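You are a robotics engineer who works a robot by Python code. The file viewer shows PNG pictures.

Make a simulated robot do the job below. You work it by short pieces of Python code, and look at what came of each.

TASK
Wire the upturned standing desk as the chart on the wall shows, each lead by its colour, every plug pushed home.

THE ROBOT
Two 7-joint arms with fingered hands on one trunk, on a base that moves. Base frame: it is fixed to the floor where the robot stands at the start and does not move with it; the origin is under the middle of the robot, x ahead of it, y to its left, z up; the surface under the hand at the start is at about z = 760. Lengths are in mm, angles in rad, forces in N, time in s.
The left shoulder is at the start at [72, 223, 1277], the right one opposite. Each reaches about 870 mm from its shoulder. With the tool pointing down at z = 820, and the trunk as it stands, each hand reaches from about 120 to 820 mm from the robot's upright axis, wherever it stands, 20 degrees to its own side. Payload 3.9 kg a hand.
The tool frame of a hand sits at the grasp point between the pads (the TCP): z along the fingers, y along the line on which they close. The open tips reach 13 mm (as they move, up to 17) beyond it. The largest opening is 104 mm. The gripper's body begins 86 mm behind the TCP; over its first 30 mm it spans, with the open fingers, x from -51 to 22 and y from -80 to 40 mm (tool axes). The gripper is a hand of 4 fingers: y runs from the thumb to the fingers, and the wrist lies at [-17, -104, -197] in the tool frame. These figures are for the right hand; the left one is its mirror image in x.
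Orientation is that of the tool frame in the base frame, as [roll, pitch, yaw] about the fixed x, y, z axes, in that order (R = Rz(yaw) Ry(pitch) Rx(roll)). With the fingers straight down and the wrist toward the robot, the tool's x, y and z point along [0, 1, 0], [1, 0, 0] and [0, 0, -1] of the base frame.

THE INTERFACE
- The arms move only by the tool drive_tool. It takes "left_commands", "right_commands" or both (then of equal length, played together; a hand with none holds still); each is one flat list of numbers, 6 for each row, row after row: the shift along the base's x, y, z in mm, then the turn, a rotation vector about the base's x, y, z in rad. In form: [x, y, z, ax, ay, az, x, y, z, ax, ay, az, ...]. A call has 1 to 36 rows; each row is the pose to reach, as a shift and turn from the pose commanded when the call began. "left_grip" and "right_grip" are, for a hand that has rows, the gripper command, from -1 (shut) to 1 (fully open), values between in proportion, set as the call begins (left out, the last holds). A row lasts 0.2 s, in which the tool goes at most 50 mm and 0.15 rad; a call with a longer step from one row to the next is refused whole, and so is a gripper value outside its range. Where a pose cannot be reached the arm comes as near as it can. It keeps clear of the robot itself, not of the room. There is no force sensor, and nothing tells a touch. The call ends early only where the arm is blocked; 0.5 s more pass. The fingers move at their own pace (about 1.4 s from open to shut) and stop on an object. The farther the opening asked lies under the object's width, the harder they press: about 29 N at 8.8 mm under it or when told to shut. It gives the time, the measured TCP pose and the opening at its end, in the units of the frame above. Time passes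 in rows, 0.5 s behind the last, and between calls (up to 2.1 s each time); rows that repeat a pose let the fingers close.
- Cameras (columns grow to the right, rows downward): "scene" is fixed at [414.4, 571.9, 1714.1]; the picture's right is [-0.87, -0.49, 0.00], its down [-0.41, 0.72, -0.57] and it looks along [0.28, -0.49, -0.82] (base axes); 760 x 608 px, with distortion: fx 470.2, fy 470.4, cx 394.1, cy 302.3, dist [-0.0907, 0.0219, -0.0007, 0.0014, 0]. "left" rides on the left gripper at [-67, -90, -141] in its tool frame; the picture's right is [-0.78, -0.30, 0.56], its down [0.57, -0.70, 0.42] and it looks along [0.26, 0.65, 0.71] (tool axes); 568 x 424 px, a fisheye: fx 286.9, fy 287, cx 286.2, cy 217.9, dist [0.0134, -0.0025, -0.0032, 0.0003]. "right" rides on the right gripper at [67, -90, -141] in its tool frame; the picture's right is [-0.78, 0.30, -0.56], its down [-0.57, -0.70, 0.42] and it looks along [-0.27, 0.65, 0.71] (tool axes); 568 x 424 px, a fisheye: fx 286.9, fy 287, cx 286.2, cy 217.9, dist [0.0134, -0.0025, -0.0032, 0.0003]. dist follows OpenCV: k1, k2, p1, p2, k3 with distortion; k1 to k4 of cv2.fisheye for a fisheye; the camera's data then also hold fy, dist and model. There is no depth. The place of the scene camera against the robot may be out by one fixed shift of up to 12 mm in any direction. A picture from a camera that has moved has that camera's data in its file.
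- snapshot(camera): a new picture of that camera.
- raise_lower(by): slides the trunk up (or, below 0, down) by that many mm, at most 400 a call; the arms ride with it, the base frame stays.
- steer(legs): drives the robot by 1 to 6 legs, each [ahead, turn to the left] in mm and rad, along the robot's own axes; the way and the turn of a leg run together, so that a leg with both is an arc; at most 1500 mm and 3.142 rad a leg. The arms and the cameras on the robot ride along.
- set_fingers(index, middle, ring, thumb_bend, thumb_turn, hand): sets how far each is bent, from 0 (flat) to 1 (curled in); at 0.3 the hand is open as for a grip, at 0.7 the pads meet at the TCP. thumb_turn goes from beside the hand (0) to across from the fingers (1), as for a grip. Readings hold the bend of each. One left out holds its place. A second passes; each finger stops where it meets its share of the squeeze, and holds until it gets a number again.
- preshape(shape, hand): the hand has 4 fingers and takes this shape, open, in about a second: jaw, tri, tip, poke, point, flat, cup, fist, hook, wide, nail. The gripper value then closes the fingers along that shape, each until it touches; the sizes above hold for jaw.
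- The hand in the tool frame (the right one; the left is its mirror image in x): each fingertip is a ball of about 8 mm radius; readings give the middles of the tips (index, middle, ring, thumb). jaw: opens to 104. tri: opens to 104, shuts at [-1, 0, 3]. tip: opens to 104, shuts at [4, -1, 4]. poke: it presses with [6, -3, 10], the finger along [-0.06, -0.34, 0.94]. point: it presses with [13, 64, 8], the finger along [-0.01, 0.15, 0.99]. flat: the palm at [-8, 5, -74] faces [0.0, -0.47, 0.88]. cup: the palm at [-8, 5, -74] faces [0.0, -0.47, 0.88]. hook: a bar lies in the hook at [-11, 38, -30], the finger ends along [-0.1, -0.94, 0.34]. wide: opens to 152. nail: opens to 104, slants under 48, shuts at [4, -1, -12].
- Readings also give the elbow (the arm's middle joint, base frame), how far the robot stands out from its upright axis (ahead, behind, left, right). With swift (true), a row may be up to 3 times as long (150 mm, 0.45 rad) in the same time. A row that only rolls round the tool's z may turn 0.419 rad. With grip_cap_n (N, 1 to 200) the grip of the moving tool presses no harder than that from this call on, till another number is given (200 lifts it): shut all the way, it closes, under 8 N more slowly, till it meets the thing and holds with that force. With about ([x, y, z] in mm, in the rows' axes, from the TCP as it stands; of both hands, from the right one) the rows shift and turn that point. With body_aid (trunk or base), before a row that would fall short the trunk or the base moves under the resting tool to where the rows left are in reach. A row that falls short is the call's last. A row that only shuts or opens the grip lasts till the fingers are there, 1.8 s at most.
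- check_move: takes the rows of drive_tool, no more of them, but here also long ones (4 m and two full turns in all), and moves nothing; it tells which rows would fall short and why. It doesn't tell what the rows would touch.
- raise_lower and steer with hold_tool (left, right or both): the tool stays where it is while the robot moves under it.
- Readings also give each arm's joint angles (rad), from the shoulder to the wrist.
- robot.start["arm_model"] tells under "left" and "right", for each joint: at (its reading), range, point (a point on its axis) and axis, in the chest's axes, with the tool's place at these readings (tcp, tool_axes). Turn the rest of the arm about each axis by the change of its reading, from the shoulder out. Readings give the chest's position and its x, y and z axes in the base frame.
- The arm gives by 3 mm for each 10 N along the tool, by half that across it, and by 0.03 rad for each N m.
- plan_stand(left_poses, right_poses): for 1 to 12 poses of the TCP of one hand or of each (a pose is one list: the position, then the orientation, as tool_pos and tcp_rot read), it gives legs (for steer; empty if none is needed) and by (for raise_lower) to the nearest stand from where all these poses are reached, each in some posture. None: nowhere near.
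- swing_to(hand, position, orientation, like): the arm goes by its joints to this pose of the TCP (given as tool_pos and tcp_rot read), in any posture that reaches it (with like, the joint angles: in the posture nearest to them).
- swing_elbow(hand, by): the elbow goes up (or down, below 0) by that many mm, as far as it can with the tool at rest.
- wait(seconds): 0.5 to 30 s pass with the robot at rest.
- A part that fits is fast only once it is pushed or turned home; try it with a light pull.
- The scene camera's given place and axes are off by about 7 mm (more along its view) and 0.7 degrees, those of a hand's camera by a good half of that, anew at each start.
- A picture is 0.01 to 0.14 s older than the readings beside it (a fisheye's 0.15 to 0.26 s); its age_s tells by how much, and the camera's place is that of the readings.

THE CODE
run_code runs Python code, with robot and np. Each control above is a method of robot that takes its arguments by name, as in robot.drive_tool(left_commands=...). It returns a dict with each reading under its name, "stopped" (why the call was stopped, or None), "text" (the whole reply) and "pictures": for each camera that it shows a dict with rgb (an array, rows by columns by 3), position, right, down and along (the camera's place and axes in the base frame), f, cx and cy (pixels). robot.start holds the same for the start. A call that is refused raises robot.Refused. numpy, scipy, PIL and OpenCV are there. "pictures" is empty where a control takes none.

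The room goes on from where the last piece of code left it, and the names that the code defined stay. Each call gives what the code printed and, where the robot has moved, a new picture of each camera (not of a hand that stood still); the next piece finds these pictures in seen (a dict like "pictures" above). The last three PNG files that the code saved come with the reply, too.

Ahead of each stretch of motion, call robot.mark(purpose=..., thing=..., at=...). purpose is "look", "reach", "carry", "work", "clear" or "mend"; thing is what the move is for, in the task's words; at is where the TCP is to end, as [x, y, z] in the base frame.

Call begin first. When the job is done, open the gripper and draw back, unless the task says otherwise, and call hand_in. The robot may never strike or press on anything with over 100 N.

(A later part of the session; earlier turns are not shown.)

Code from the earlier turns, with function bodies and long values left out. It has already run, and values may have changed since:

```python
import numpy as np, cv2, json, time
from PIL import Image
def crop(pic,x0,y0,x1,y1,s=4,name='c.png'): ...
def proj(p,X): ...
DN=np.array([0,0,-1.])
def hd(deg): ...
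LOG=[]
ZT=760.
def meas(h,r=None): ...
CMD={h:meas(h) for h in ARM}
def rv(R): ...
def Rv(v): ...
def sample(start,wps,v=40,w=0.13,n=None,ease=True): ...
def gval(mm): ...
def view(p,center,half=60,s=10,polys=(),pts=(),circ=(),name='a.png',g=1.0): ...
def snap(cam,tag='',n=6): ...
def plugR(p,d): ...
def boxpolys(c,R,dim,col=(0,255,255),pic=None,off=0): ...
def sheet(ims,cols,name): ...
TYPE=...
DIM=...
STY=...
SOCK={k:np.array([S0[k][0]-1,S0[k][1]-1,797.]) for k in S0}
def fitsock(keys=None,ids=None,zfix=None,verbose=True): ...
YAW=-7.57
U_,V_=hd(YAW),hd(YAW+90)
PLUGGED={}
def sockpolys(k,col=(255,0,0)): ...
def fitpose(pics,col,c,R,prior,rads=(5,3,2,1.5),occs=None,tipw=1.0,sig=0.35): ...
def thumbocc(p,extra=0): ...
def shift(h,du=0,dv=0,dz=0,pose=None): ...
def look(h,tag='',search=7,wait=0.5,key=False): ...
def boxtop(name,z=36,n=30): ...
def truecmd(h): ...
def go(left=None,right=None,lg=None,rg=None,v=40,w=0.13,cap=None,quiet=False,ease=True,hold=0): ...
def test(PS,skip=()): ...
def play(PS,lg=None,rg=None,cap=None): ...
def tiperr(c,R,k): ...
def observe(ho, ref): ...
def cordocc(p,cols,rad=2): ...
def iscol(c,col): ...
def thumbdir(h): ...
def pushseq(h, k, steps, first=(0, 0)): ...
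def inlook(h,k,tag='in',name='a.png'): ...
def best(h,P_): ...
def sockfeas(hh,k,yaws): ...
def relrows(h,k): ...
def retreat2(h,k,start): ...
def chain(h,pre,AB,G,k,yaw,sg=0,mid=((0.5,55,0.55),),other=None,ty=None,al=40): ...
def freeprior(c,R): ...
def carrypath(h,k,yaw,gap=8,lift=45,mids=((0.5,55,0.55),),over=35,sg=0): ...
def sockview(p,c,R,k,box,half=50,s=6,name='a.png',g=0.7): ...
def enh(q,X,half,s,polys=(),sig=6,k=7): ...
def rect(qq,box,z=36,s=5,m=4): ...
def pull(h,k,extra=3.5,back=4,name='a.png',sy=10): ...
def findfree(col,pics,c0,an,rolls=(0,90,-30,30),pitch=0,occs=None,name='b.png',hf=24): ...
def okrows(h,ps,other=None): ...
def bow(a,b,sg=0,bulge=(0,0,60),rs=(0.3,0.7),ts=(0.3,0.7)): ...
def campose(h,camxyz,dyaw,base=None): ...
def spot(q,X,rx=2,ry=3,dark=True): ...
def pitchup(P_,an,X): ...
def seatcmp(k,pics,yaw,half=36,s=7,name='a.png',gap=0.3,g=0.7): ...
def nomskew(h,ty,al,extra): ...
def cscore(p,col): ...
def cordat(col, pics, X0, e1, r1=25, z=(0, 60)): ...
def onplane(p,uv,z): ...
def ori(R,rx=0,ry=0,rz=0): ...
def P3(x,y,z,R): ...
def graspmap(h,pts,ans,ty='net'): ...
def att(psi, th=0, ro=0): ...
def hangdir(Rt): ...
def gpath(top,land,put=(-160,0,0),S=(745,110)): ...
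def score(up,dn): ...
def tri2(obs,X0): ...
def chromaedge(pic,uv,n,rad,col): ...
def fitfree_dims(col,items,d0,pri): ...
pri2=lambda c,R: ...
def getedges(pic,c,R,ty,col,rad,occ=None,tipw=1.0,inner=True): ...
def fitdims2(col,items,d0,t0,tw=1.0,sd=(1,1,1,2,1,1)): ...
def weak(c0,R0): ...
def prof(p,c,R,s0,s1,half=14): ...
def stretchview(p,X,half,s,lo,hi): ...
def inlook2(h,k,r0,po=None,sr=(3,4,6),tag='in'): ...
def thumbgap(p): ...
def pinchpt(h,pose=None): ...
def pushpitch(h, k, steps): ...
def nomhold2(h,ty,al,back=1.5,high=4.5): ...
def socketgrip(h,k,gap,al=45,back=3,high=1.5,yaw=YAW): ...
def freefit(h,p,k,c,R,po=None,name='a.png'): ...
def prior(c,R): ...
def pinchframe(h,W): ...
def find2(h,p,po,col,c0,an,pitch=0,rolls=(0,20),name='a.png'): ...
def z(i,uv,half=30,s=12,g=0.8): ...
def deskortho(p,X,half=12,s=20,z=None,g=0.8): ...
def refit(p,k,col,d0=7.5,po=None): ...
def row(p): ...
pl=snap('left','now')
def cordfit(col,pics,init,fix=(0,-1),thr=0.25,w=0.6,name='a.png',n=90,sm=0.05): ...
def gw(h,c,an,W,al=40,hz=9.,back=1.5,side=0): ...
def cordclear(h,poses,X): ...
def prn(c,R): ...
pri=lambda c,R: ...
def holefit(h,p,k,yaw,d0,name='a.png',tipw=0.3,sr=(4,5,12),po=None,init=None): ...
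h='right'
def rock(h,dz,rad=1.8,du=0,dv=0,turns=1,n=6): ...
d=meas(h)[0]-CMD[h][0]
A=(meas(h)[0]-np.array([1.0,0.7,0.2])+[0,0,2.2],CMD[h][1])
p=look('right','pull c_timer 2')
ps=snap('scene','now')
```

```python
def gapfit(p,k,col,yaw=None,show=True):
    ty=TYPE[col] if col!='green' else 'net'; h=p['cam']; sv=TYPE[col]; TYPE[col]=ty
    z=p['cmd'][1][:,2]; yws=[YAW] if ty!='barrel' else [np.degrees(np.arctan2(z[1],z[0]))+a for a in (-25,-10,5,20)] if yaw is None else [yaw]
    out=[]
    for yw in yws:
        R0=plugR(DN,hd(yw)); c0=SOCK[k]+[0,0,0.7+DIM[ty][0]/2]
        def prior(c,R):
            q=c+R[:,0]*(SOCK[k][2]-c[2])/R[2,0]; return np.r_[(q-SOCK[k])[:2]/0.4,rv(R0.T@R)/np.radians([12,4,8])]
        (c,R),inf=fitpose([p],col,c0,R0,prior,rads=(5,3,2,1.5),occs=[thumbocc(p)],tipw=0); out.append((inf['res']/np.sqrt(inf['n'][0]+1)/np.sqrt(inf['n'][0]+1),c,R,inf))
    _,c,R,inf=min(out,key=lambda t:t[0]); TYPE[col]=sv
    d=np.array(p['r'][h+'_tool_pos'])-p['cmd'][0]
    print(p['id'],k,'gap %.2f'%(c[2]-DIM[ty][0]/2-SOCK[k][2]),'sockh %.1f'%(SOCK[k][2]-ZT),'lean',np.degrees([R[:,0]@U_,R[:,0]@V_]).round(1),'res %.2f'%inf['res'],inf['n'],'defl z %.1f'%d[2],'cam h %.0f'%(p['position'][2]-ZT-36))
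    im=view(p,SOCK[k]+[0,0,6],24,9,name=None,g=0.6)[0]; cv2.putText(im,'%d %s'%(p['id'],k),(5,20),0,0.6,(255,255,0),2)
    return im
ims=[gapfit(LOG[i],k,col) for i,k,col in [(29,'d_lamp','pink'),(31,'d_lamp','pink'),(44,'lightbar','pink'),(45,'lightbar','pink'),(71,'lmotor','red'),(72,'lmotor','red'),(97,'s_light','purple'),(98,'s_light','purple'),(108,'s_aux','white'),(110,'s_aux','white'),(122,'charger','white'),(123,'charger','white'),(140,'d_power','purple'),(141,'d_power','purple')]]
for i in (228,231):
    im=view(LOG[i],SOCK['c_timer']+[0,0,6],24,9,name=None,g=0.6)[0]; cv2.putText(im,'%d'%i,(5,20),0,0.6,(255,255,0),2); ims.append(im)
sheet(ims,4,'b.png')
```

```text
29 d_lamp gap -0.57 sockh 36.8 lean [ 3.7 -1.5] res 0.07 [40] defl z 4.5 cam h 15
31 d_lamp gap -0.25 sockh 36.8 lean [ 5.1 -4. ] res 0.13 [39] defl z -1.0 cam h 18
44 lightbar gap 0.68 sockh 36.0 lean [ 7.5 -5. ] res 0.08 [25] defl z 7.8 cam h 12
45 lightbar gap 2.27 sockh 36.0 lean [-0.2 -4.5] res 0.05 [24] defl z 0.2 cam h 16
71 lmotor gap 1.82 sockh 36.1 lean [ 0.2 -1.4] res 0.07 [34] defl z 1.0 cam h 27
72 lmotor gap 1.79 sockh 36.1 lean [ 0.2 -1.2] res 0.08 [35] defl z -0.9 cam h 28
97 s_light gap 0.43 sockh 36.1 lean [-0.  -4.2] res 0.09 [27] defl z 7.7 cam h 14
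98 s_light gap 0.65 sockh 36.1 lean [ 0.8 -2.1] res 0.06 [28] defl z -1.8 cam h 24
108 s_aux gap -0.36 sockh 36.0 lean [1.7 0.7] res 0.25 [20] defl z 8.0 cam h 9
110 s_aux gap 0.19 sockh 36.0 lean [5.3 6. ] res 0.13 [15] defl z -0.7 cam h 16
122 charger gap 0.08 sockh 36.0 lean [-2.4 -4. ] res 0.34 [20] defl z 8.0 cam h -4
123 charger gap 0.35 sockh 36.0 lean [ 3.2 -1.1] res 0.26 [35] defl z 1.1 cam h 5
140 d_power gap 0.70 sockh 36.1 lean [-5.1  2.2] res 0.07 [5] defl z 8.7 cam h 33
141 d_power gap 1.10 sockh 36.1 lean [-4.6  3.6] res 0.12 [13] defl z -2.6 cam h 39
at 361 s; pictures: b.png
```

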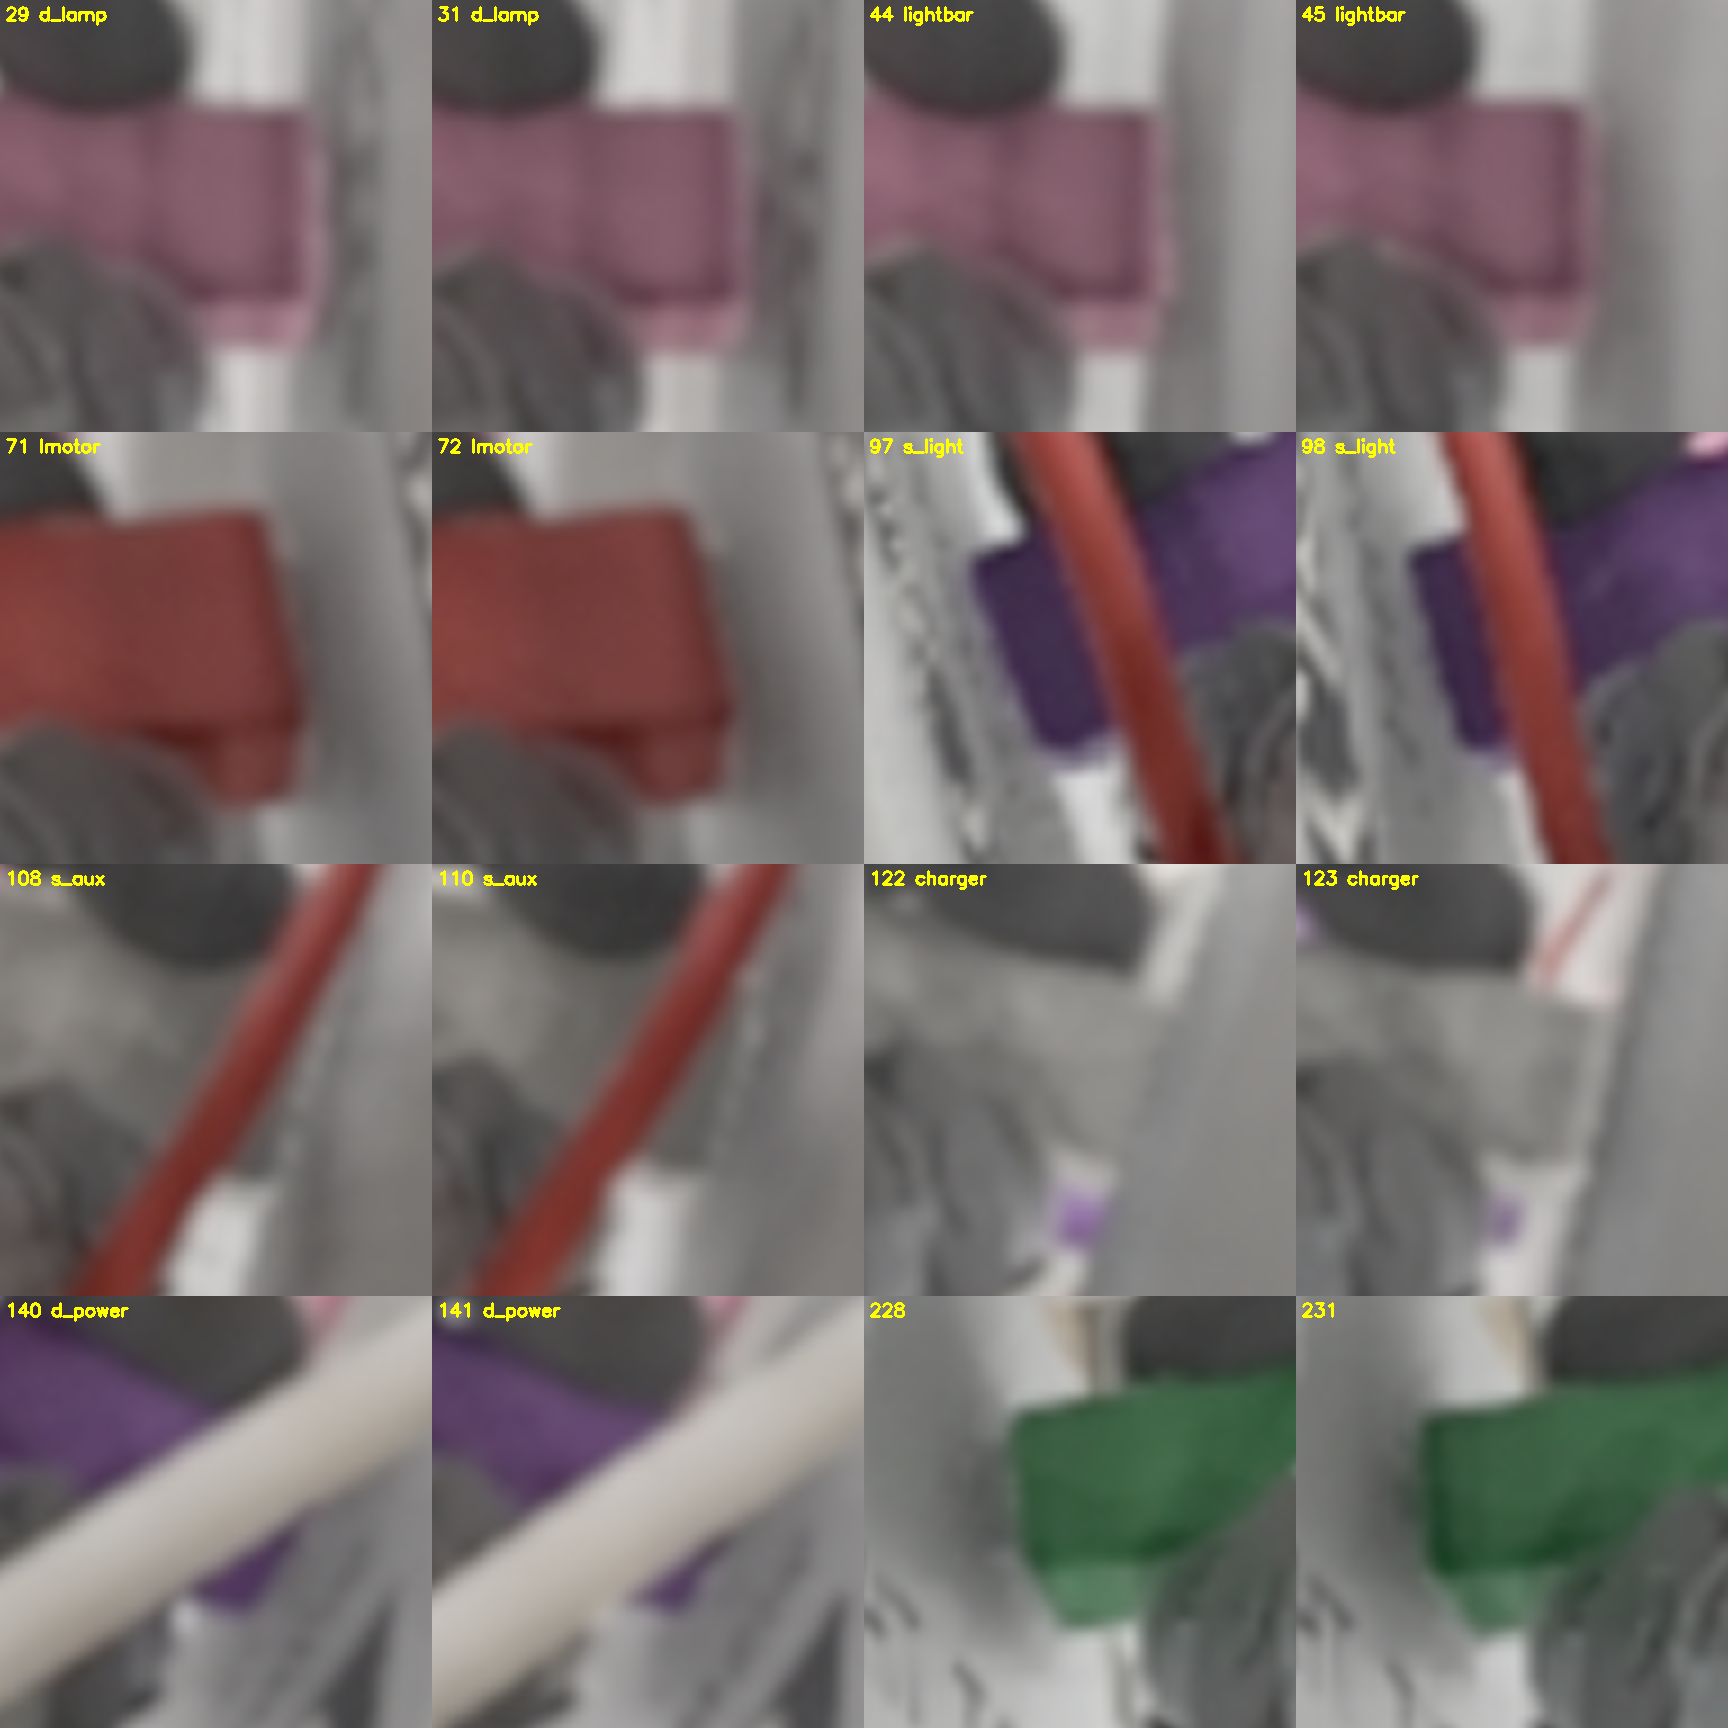

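```python
for p_ in LOG[58:84]:
    h_=p_['cam']; s=''
    if h_!='scene' and 'cmd' in p_:
        s=' meas %s defl %s open %.1f'%(np.round(p_['r'][h_+'_tool_pos'],1),np.round(np.array(p_['r'][h_+'_tool_pos'])-p_['cmd'][0],1),p_['r'][h_+'_opening'])
    print(p_['id'],h_,p_['tag'],'t',p_['r'].get('time'),s,'dist to lmotor %.0f'%np.linalg.norm(p_['position']-SOCK['lmotor']))
```

```text
58 left in lmotor t 83.0  meas [919.6 455.6 826.3] defl [0.1 1.8 0.8] open 16.1 dist to lmotor 192
59 left in lmotor t 84.3  meas [919.3 453.9 827.6] defl [-0.1  0.9 -0.4] open 16.1 dist to lmotor 191
60 right observe lmotor t 84.3  meas [944.9  38.9 880.1] defl [-0.1 -1.1  0.1] open 28.5 dist to lmotor 507
61 left in lmotor t 86.6  meas [918.9 456.5 825.8] defl [-0.1  1.8  3.9] open 16.1 dist to lmotor 191
62 left in lmotor t 88.5  meas [918.8 455.6 814.5] defl [-0.7  0.6  1.6] open 13.2 dist to lmotor 188
63 right observe lmotor t 88.5  meas [945.5  38.1 880.9] defl [ 0.5 -1.9  0.9] open 28.5 dist to lmotor 508
64 left regrip lmotor t 92.5  meas [924.7 457.4 819.8] defl [ 1.2  5.4 -1.6] open 15.2 dist to lmotor 186
65 left state t 92.5  dist to lmotor 186
66 right state t 92.5  dist to lmotor 506
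67 scene state t 92.5  dist to lmotor 1060
68 left even lmotor t 93.7  meas [922.8 454.4 820.2] defl [-0.7  2.4 -1.2] open 16.4 dist to lmotor 185
69 left press lmotor t 95.5  meas [924.6 456.8 819.1] defl [-0.1  0.4  3.7] open 15.4 dist to lmotor 185
70 left press lmotor t 96.7  meas [924.2 458.2 819.3] defl [ 0.3 -0.1  7.9] open 15.5 dist to lmotor 186
71 left pull lmotor t 98.0  meas [925.2 458.8 822.1] defl [1.1 1.1 1. ] open 15.3 dist to lmotor 187
72 left pull lmotor t 99.1  meas [925.5 458.9 822.4] defl [ 1.4  1.2 -0.9] open 15.2 dist to lmotor 187
73 scene redB t 99.1  dist to lmotor 1060
74 left press lmotor t 100.7  meas [924.  460.5 819.6] defl [-0.4  0.1  6.7] open 15.2 dist to lmotor 186
75 scene white t 100.7  dist to lmotor 1060
76 left at whiteA t 107.7  meas [684.    4.9 810.3] defl [-0.3  0.   0.2] open 25.7 dist to lmotor 547
77 right at purpleA t 107.7  meas [ 655.1 -206.8  811.8] defl [ 0.1 -0.2  1.7] open 22.3 dist to lmotor 671
78 left closed whiteA t 111.5  meas [685.    4.8 779.8] defl [ 1.9  0.5 11.2] open 5.9 dist to lmotor 539
79 right closed purpleA t 111.5  meas [ 656.1 -209.1  771.2] defl [ 1.4 -0.5  2.5] open 12.3 dist to lmotor 662
80 scene x t 111.5  dist to lmotor 1060
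81 left over whiteA t 120.3  meas [683.7   3.5 782.8] defl [ 0.6 -0.8  2.8] open 26.2 dist to lmotor 540
82 left closed whiteA t 124.0  meas [681.6   5.4 771.9] defl [0.9 1.2 4.1] open 4.6 dist to lmotor 537
83 left observe s_light t 131.2  meas [914.4 374.3 897.6] defl [0.3 0.3 2.2] open 5.4 dist to lmotor 184
at 361 s; pictures: none, as the robot has not moved
```

```python
sv={k:v.copy() for k,v in SOCK.items()}
for k in ('lmotor','d_lamp','d_power','lightbar','charger','s_aux','s_light','rmotor','sensor','keypad'):
    ids=[p_['id'] for p_ in LOG if p_['cam']!='scene' and 'cmd' in p_ and p_['id']<={'lmotor':54,'d_lamp':21,'d_power':127,'lightbar':36,'charger':116,'s_aux':101,'s_light':84}.get(k,999) and np.linalg.norm(p_['position']-SOCK[k])<420]
    fitsock([k],ids=ids)
SOCK.update(sv)
ims=[]
for i in (54,70,72,74):
    p_=LOG[i]; c_=SOCK['lmotor']+[0,0,DIM['flat'][0]/2]; R_=plugR(DN,hd(YAW))
    ims+=[view(p_,SOCK['lmotor']+[0,0,8],36,6,name=None,g=0.6)[0],view(p_,SOCK['lmotor']+[0,0,8],36,6,name=None,g=0.6,polys=boxpolys(c_,R_,DIM['flat'],pic=p_)+sockpolys('lmotor')+boxtop('lmotor'))[0]]
sheet(ims,4,'b.png')
```

```text
lmotor [923.199 451.322 796.293] h 36.21 [(16, 0.2), (17, 0.04), (33, 0.13), (34, 0.08), (46, 0.06), (48, 1.12), (49, 1.02)] [ 5.5 14.5]
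d_lamp [752.532 522.859 795.027] h 34.95 [(16, 0.3), (17, 0.14)] [5.5 5.5]
d_power [745.183 477.744 796.456] h 36.38 [(16, 0.41), (17, 0.03), (20, 0.15), (23, 0.09), (26, 0.07), (46, 0.2), (48, 0.61), (49, 0.57)] [5.5 5.5]
lightbar none
charger [580.883 504.304 795.08 ] h 35.00 [(115, 0.0)] [6.2 6. ]
s_aux [920.561 280.28  796.364] h 36.28 [(16, 0.07), (17, 0.12), (33, 0.04), (34, 0.06), (35, 0.02), (36, 0.18), (38, 0.19), (50, 0.07), (55, 0.09), (57, 0.06), (60, 0.06), (63, 0.06), (83, 0.13), (94, 0.08), (99, 0.12)] [6.2 6.2]
s_light [914.727 235.73  796.362] h 36.28 [(16, 0.13), (17, 0.1), (33, 0.02), (34, 0.07), (35, 0.01), (38, 0.14), (47, 0.06), (50, 0.01), (55, 0.01), (57, 0.01), (60, 0.02), (63, 0.05), (83, 0.73)] [5.2 5.5]
rmotor [ 817.638 -351.054  796.216] h 36.14 [(77, 0.06), (79, 0.05), (113, 0.19), (125, 0.04), (126, 0.37), (147, 0.02), (155, 0.09), (158, 0.05), (160, 0.05), (161, 0.01), (163, 0.0), (164, 0.08), (166, 0.03), (194, 0.02)] [ 5.5 15. ]
sensor [ 636.144 -351.68   796.893] h 36.81 [(77, 0.07), (79, 0.24), (125, 0.11), (126, 0.88), (155, 0.19), (158, 0.2)] [ 8.8 12.5]
keypad [ 469.405 -315.352  796.388] h 36.31 [(77, 0.04), (79, 0.08), (163, 0.21)] [ 9.  12.8]
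at 361 s; pictures: b.png
```

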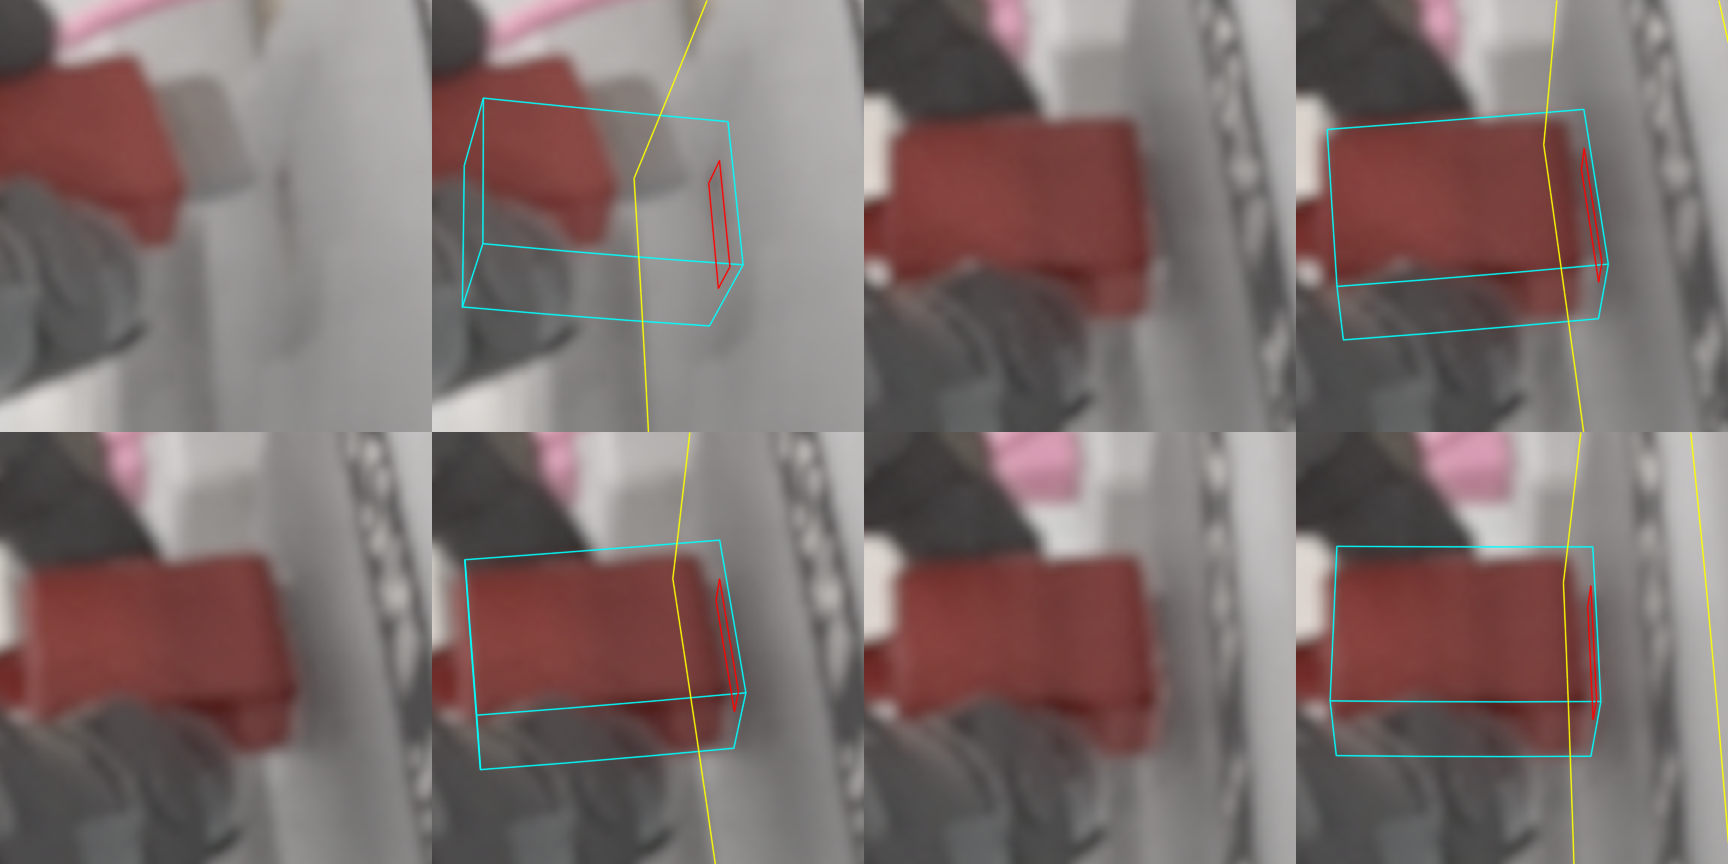

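```python
done={'d_lamp':31,'lightbar':45,'lmotor':74,'s_light':98,'s_aux':110,'charger':123,'d_power':141}
cand={}
for k,i0 in done.items():
    out=[]
    for p_ in LOG[i0+1:]:
        if p_['cam']=='scene' or 'cmd' not in p_: continue
        X=SOCK[k]+[0,0,5]; d=np.linalg.norm(X-p_['position']); uv=proj(p_,X)
        if d<400 and (X-p_['position'])@p_['along']>0.3*d and 15<uv[0]<553 and 15<uv[1]<409 and np.hypot(uv[0]-286,uv[1]-218)<300:
            out.append((p_['id'],int(d),int(p_['position'][2]-ZT-36),bool(thumbocc(p_)(X))))
    cand[k]=out; print(k,[o[:3] for o in out if not o[3]])
```

```text
d_lamp [(33, 237, 142), (34, 239, 143), (46, 314, 138), (48, 313, 140), (49, 313, 140), (115, 335, 65), (116, 329, 17), (117, 328, 19), (119, 328, 17), (120, 328, 9), (121, 330, -2), (122, 329, -3), (123, 329, 4), (127, 220, 58), (129, 216, 30), (132, 215, 30), (134, 213, 27), (136, 213, 21)]
lightbar [(54, 392, 52), (56, 391, 55), (58, 390, 47), (59, 390, 45), (61, 390, 31), (62, 389, 21), (64, 387, 26), (68, 385, 27), (69, 386, 25), (70, 387, 23), (71, 388, 27), (72, 388, 27), (74, 388, 16), (83, 356, 115), (84, 336, 38), (86, 336, 23), (88, 336, 23), (90, 337, 34), (94, 357, 114), (99, 357, 114), (101, 297, 41), (102, 293, 35), (104, 295, 36), (106, 294, 21), (107, 294, 10), (108, 293, 8), (110, 295, 15)]
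lmotor [(83, 180, 115), (84, 325, 38), (86, 323, 23), (88, 323, 23), (90, 324, 34), (92, 323, 28), (94, 181, 114), (95, 327, 25), (96, 327, 16), (97, 327, 13), (98, 327, 24), (99, 181, 114), (127, 352, 58), (129, 352, 30), (132, 351, 30), (134, 350, 27), (136, 350, 21), (138, 349, 33), (140, 349, 32), (141, 348, 38)]
s_light [(99, 317, 114), (100, 330, 120), (101, 221, 41), (102, 217, 35), (103, 330, 120), (104, 219, 36), (105, 330, 120), (106, 219, 21), (107, 220, 10), (108, 219, 8), (109, 332, 121), (110, 219, 15), (127, 373, 58), (129, 375, 30), (131, 271, 94), (132, 375, 30), (134, 375, 27), (135, 272, 95), (136, 375, 21), (137, 272, 95), (138, 373, 33), (139, 273, 96), (140, 373, 32), (141, 371, 38), (144, 271, 95), (146, 297, 163), (148, 290, 143), (196, 379, 154), (198, 369, 126), (200, 363, 152), (202, 360, 136)]
s_aux [(127, 362, 58), (129, 363, 30), (131, 307, 94), (132, 363, 30), (134, 363, 27), (135, 307, 95), (136, 363, 21), (137, 308, 95), (138, 362, 33), (139, 309, 96), (140, 362, 32), (141, 360, 38), (144, 307, 95), (146, 323, 163), (148, 317, 143), (202, 399, 136)]
charger []
d_power []
at 361 s; pictures: none, as the robot has not moved
```

```python
def gapview(i,k,col,yaw=None,s=None,g=0.65):
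    p_=LOG[i]; ty=STY[k]; d=np.linalg.norm(SOCK[k]-p_['position']); hf=int(round(24*287/d)); s=max(4,int(round(150/hf)))
    c_=SOCK[k]+[0,0,DIM[ty][0]/2]; R_=plugR(DN,hd(YAW if yaw is None else yaw)); X=SOCK[k]+[0,0,12]
    a=view(p_,X,hf,s,name=None,g=g)[0]; b_=view(p_,X,hf,s,name=None,g=g,polys=boxpolys(c_,R_,DIM[ty],pic=p_)+boxtop({'d_':'dimmer','s_':'supply','c_':'control'}.get(k[:2],k)))[0]
    im=np.vstack([cv2.resize(a,(300,300)),cv2.resize(b_,(300,300))]); cv2.putText(im,'%d %s'%(i,k),(5,18),0,0.55,(255,255,0),2); return im
L_=[(33,'d_lamp'),(129,'d_lamp'),(136,'d_lamp'),(121,'d_lamp'),(102,'lightbar'),(107,'lightbar'),(83,'lmotor'),(99,'lmotor'),(97,'lmotor'),(136,'lmotor'),(102,'s_light'),(107,'s_light'),(110,'s_light'),(136,'s_aux'),(144,'s_aux'),(136,'s_light'),(74,'lightbar'),(110,'lightbar')]
sheet([gapview(i,k,None) for i,k in L_],6,'b.png')
```

```text
at 361 s; pictures: b.png
```

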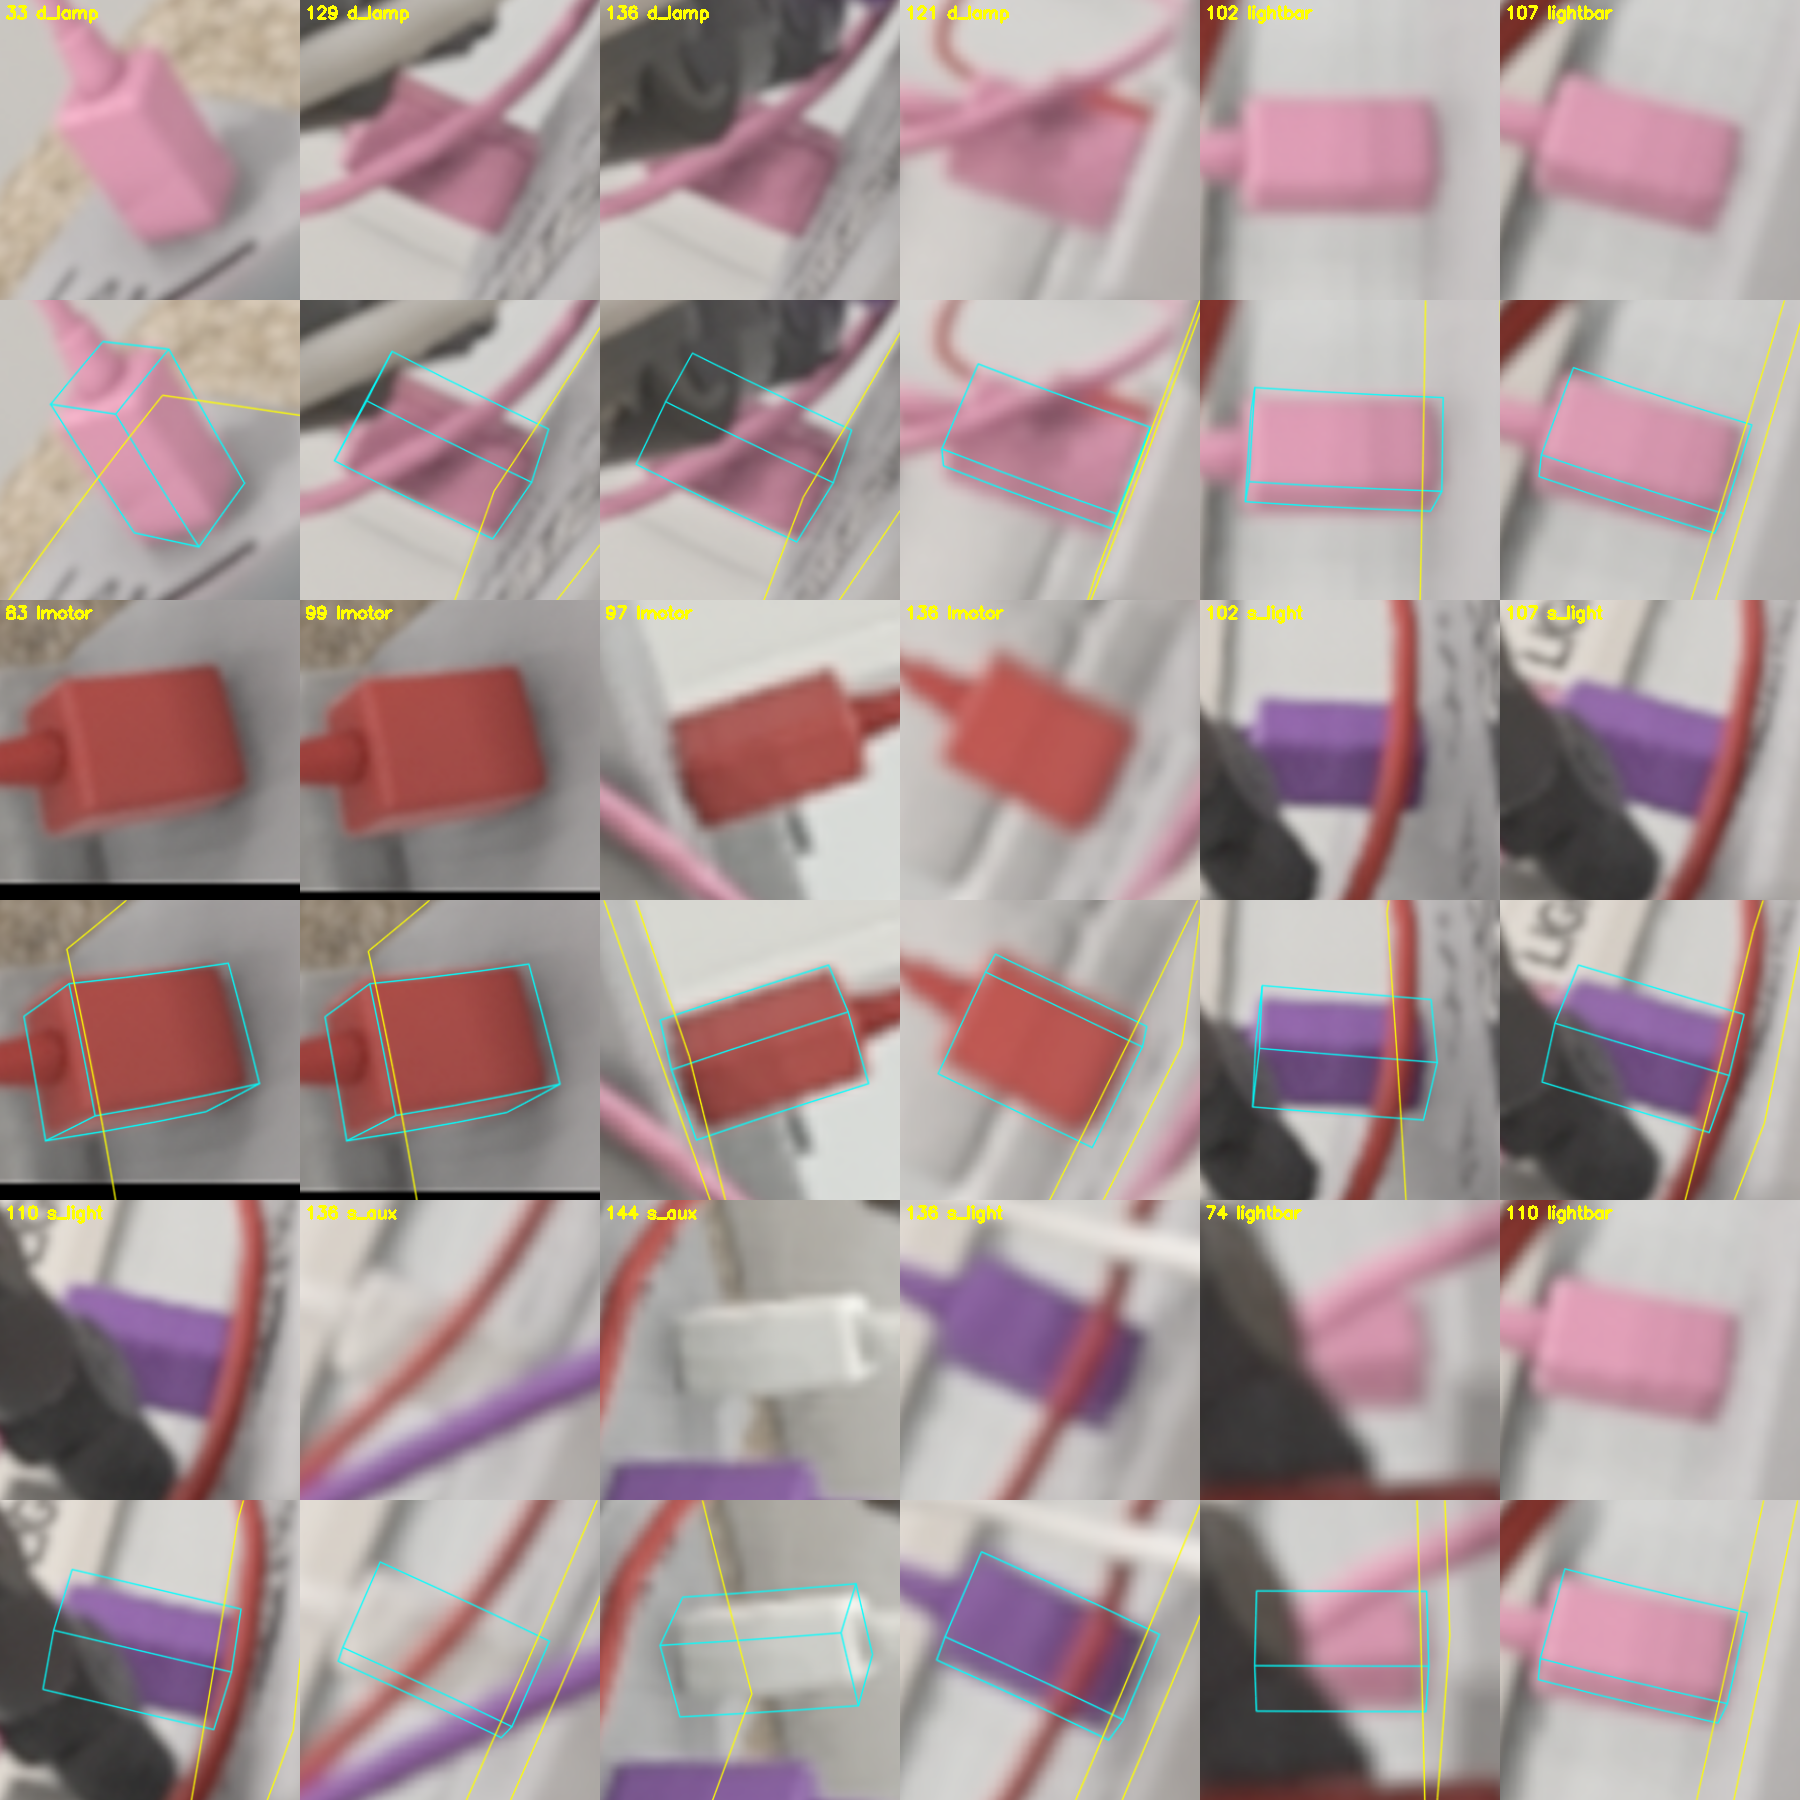

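```python
def endsfit(k,col,ids,yaws=(0,),ty=None,g0=0.5,verbose=True,ret=False):
    sv=TYPE[col]; ty=ty or STY[k]; TYPE[col]=ty; P=[LOG[i] for i in ids]; out=[]
    mc=[x for x in ('red','white','purple','green') if x!=col and x!='white']
    oc=[(lambda a,b_:(lambda X:a(X) or b_(X)))(thumbocc(p_),cordocc(p_,mc)) for p_ in P]
    for yw in yaws:
        R0=plugR(DN,hd(YAW+yw)); c0=SOCK[k]*[1,1,0]+[0,0,ZT+36+g0+DIM[ty][0]/2]
        def prior(c,R):
            q=c+R[:,0]*(ZT+36-c[2])/R[2,0]; return np.r_[(q-SOCK[k])[:2]/0.4,rv(R0.T@R)/np.radians([20 if ty=='barrel' else 3,3,3])]
        (c,R),inf=fitpose(P,col,c0,R0,prior,rads=(3,2.5,2,1.5),occs=oc,tipw=0); out.append((inf['res']/(sum(inf['n'])+1),c,R,inf))
    _,c,R,inf=min(out,key=lambda t:t[0]); TYPE[col]=sv; L=DIM[ty][0]/2
    print(k,'centre h %.2f'%(c[2]-ZT-36),'gap %.2f'%(c[2]-ZT-36-L),'yaw %.0f'%(np.degrees(np.arctan2(R[1,2],R[0,2]))-YAW),'lean',np.degrees([R[:,0]@U_,R[:,0]@V_]).round(1),'res %.2f'%inf['res'])
    for p_,ob in inf['O']:
        s=''
        for sg,nm in ((1,'bottom'),(-1,'top')):
            e=[]
            for o in ob:
                X,N_,Q=np.array(o[0]),np.array(o[1]),np.array(o[2]); W=c+R@X; J=(proj(p_,W+[0,0,0.5])-proj(p_,W-[0,0,0.5]))@N_
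                if X[0]*sg>L-0.6 and abs(J)>0.6*np.linalg.norm(proj(p_,W+[0,0,0.5])-proj(p_,W-[0,0,0.5])): e.append((Q-proj(p_,W))@N_/J)
            s+=' %s %s'%(nm,'%.2f (%d)'%(c[2]-ZT-36-sg*L+np.median(e),len(e)) if e else '-')
        if verbose: print('    view',p_['id'],s)
    if ret: return c,R,inf
endsfit('c_timer','green',[229,230,231],(-90,),ty='nets')
endsfit('lmotor','red',[72,74,83,94,99,86,90,97,98,129,136,141])
endsfit('d_lamp','pink',[29,31,33,34,46,127,129,132,134,116,120],(-30,0,30,60,90))
endsfit('lightbar','pink',[44,45,83,99,84,86,101,102,104,106,107,110],(-30,0,30,60,90))
endsfit('s_light','purple',[97,98,99,100,101,102,104,131,135,144,146,148],(-30,0,30,60,90))
endsfit('s_aux','white',[108,110,131,135,139,144,146,148],(-30,0,30,60,90))
```

```text
c_timer centre h 13.89 gap 0.29 yaw -85 lean [ 1.5 -1.6] res 0.24
    view 229  bottom 0.36 (12) top 27.34 (9)
    view 230  bottom 0.20 (12) top 27.48 (9)
    view 231  bottom 0.33 (12) top 27.64 (9)
lmotor centre h 14.39 gap 0.64 yaw -0 lean [0.5 1. ] res 0.23
    view 72  bottom 1.31 (5) top 27.86 (3)
    view 74  bottom 1.26 (12) top 29.03 (1)
    view 83  bottom 1.22 (15) top 27.93 (7)
    view 94  bottom 1.40 (12) top 28.05 (9)
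    view 99  bottom 1.26 (15) top 28.04 (6)
    view 86  bottom 0.52 (7) top 28.23 (4)
    view 90  bottom 0.95 (7) top 28.32 (4)
    view 97  bottom 0.32 (5) top 28.18 (3)
    view 98  bottom 0.34 (7) top 28.35 (4)
    view 129  bottom 0.39 (5) top 28.29 (2)
    view 136  bottom 0.58 (5) top 28.02 (1)
    view 141  bottom 0.48 (5) top 28.11 (5)
d_lamp centre h 14.02 gap 0.22 yaw 21 lean [ 0.3 -2.6] res 0.26
    view 29  bottom 0.04 (18) top 27.98 (3)
    view 31  bottom 0.10 (18) top 28.27 (3)
    view 33  bottom 0.77 (9) top 27.01 (14)
    view 34  bottom -0.37 (12) top 27.24 (13)
    view 46  bottom - top -
    view 127  bottom 0.21 (4) top 27.77 (9)
    view 129  bottom 0.52 (15) top -
    view 132  bottom 0.55 (12) top -
    view 134  bottom 0.41 (12) top -
    view 116  bottom 0.74 (5) top 27.29 (1)
    view 120  bottom -0.20 (4) top 27.71 (3)
lightbar centre h 14.16 gap 0.36 yaw 10 lean [ 2.9 -3.9] res 0.17
    view 44  bottom 0.16 (19) top 28.54 (3)
    view 45  bottom 0.59 (9) top -
    view 83  bottom - top 27.42 (3)
    view 99  bottom 1.19 (1) top 27.37 (3)
    view 84  bottom 0.48 (1) top -
    view 86  bottom 1.26 (3) top -
    view 101  bottom -0.10 (7) top 27.05 (2)
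    view 102  bottom -0.00 (7) top 28.58 (6)
    view 104  bottom 0.03 (7) top 28.74 (5)
    view 106  bottom 0.34 (7) top 28.50 (4)
    view 107  bottom 0.37 (7) top 28.13 (4)
    view 110  bottom 0.42 (7) top 28.36 (4)
s_light centre h 14.34 gap 0.54 yaw 15 lean [-2.9  0.7] res 0.18
    view 97  bottom 0.35 (7) top -
    view 98  bottom 0.44 (7) top 28.33 (1)
    view 99  bottom - top 26.71 (3)
    view 100  bottom 0.61 (5) top 27.98 (4)
    view 101  bottom - top 27.94 (6)
    view 102  bottom - top 27.90 (5)
    view 104  bottom - top 28.04 (5)
    view 131  bottom 0.84 (8) top 28.36 (6)
    view 135  bottom 0.90 (8) top 28.47 (6)
    view 144  bottom 0.84 (8) top 28.10 (6)
    view 146  bottom -0.14 (8) top 27.94 (5)
    view 148  bottom 0.54 (9) top 28.04 (7)
s_aux centre h 14.56 gap 0.76 yaw -26 lean [2.5 0.9] res 0.33
    view 108  bottom - top 27.51 (1)
    view 110  bottom - top 27.87 (2)
    view 131  bottom 0.93 (1) top -
    view 135  bottom 0.99 (1) top -
    view 139  bottom 0.78 (1) top -
    view 144  bottom -1.51 (1) top -
    view 146  bottom - top 28.45 (5)
    view 148  bottom 1.76 (2) top 28.47 (4)
at 361 s; pictures: none, as the robot has not moved
```

```python
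PLUGGED['c_timer']='green'; h='right'
d,w=thumbdir(h); print(d,w)
a_=(CMD[h][0]-d*12+[0,0,9],CMD[h][1]); b_=(CMD[h][0]-d*45+[0,0,48]-U_*15,Rv(np.radians([0,0,18]))@CMD[h][1])
PS={h:[CMD[h]]*2+sample(CMD[h],[a_,b_],v=25,w=0.1)}
if test(PS):
    robot.mark(purpose='clear',thing='green plug in CONTROL: TIMER',at=b_[0].tolist())
    r=play(PS,rg=gval(26)); pr=look('right','after c_timer 2'); ps=snap('scene','now'); q=observe('left',pl)
    TYPE['green']='net'
    crop(ps,320,150,440,290,7,'a.png'); Image.fromarray(pr['rgb']).resize((1136,848),Image.LANCZOS).save('b.png')
```

```text
[-0.051 -0.999  0.   ] [-0.999  0.051 -0.   ]
right
 clear: [('idxDIP', (6.3, 'plug c_timer', 0)), ('thumbIP', (10.7, 'control', 1)), ('midPIP', (16.8, 'plug c_timer', 1)), ('idxPIP', (24.7, 'plug c_timer', 1)), ('thumbbase', (27.1, 'control', 0))]
 ik: maxerr 0.0 0.000 minmargin 0.27 qend [ 1.425  0.272 -1.931  1.425  0.497 -1.727  1.623] elbow [ 586. -184. 1141.]
  7 rows; every row is in reach
right t 363.4 pos [850.5 -41.7 862.9] err [-1.1  0.4  0.4] [ 0.002 -0.003  0.003] open 27.6 tips [9.4, 19.8, 4.0] [0.1, -21.7, 2.6] q [1.59, 0.22, -2.1, 1.45, 0.7, -1.65, 1.75] elbow [592.0, -162.0, 1182.0]
view 233 after c_timer 2 n [95, 29, 104, 28, 56, 28, 25, 42, 29, 10] res 0.20 ZT 760.08 dp [-0.507  0.05  -0.114 -0.59  -0.372 -0.17 ] est-cmd [0.287 0.594 0.096] [-0.09  -3.062 -0.147] read-cmd [-0.447  0.384  0.4  ]
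at 364 s; pictures: scene, right, a.png, b.png
```

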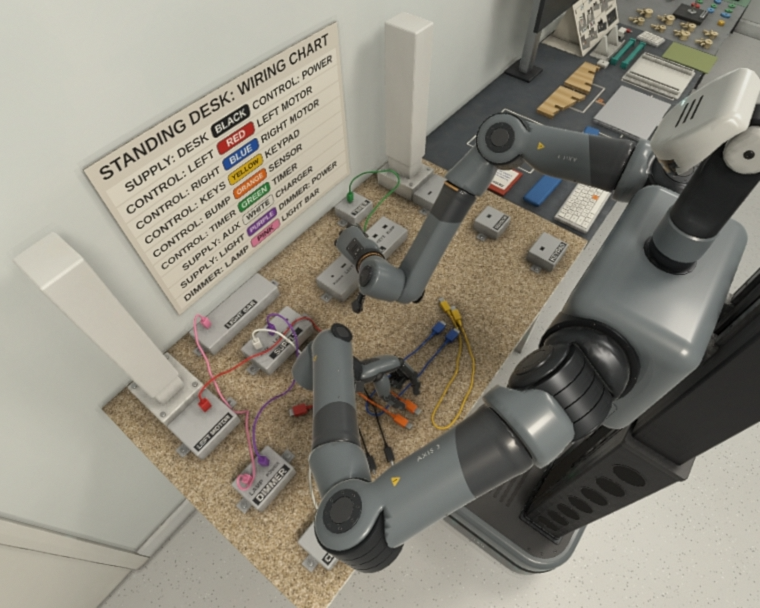

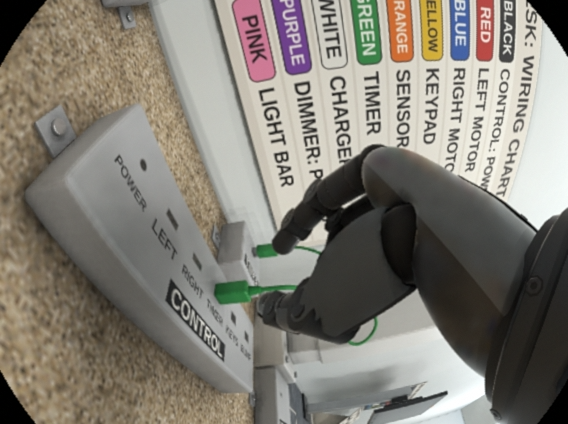

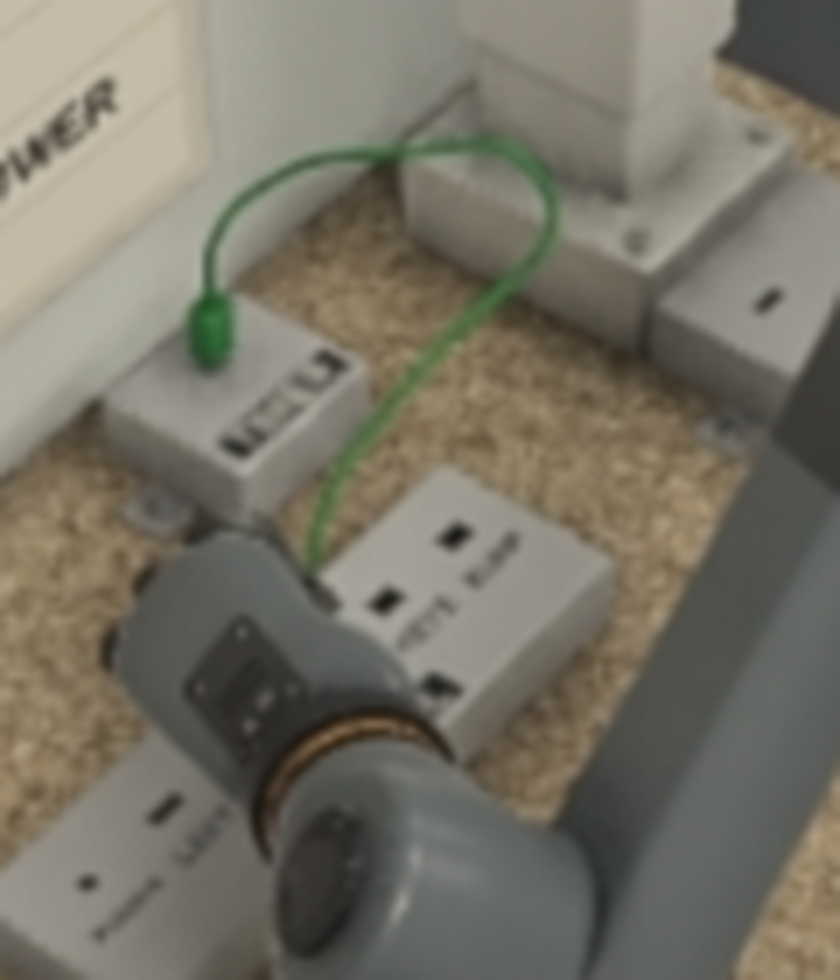

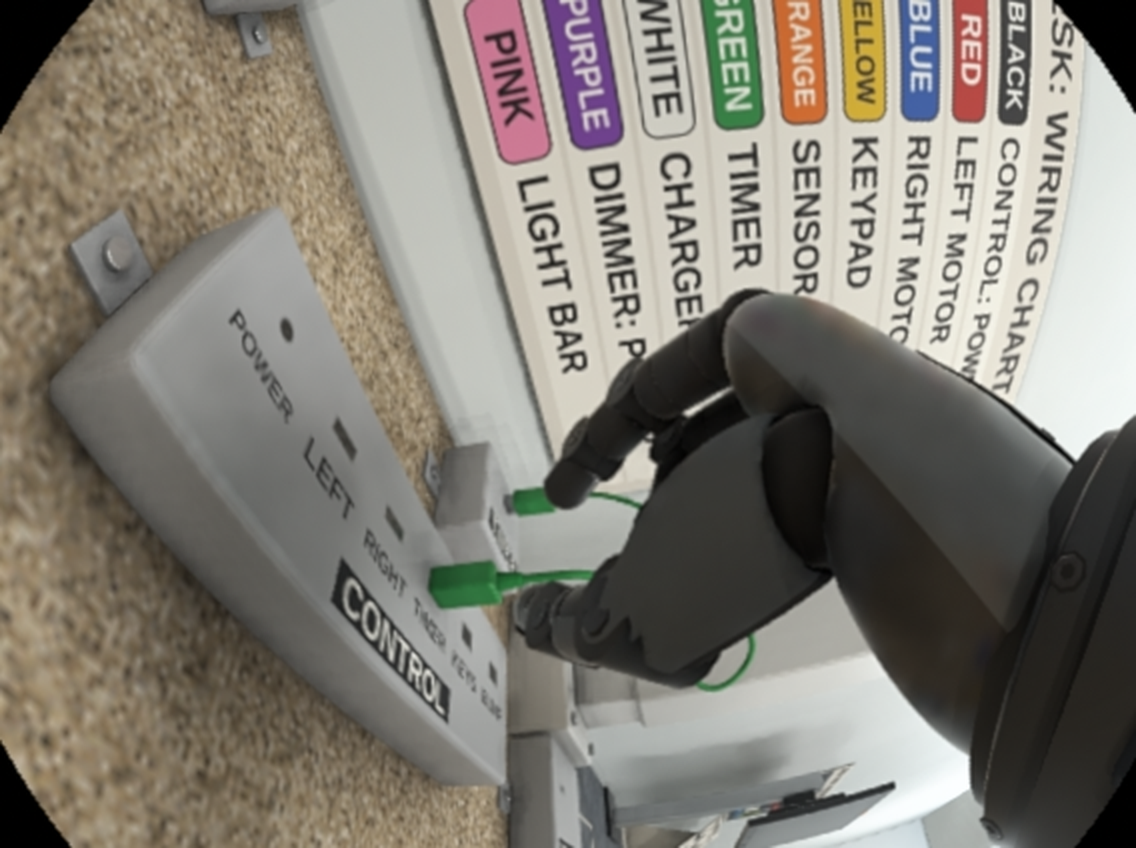

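```python
endsfit('c_timer','green',[233],(0,))
print(tri2([(pr,(356,344)),(ps,(399,181))],[900,-280,920]))
T0=SOCK['timer']+[0,0,33]; C0=SOCK['c_timer']+[0,0,28]
XG=cordfit('green',[pr,ps,q],[C0,C0+[0,0,45],(878,-135,905),(885,-200,925),(885,-265,935),(915,-290,935),(955,-265,915),(985,-220,890),T0+[0,0,30],T0],sm=0.08)
Image.fromarray(q['rgb'][:200,:200]).resize((800,800),Image.LANCZOS).save('b.png')
```

```text
c_timer centre h 13.82 gap 0.22 yaw 7 lean [0.7 0.7] res 0.10
    view 233  bottom 1.00 (9) top 27.34 (10)
(array([ 851.7, -233.6,  912.2]), np.float64(0.05))
length 378
[[872.0, -92.0, 64.0], [868.0, -131.0, 128.0], [865.0, -184.0, 169.0], [871.0, -219.0, 183.0], [876.0, -232.0, 185.0], [876.0, -232.0, 185.0], [882.0, -231.0, 183.0], [915.0, -222.0, 165.0], [959.0, -211.0, 135.0], [985.0, -209.0, 111.0], [992.0, -212.0, 100.0], [992.0, -210.0, 76.0]]
at 364 s; pictures: a.png, b.png
```

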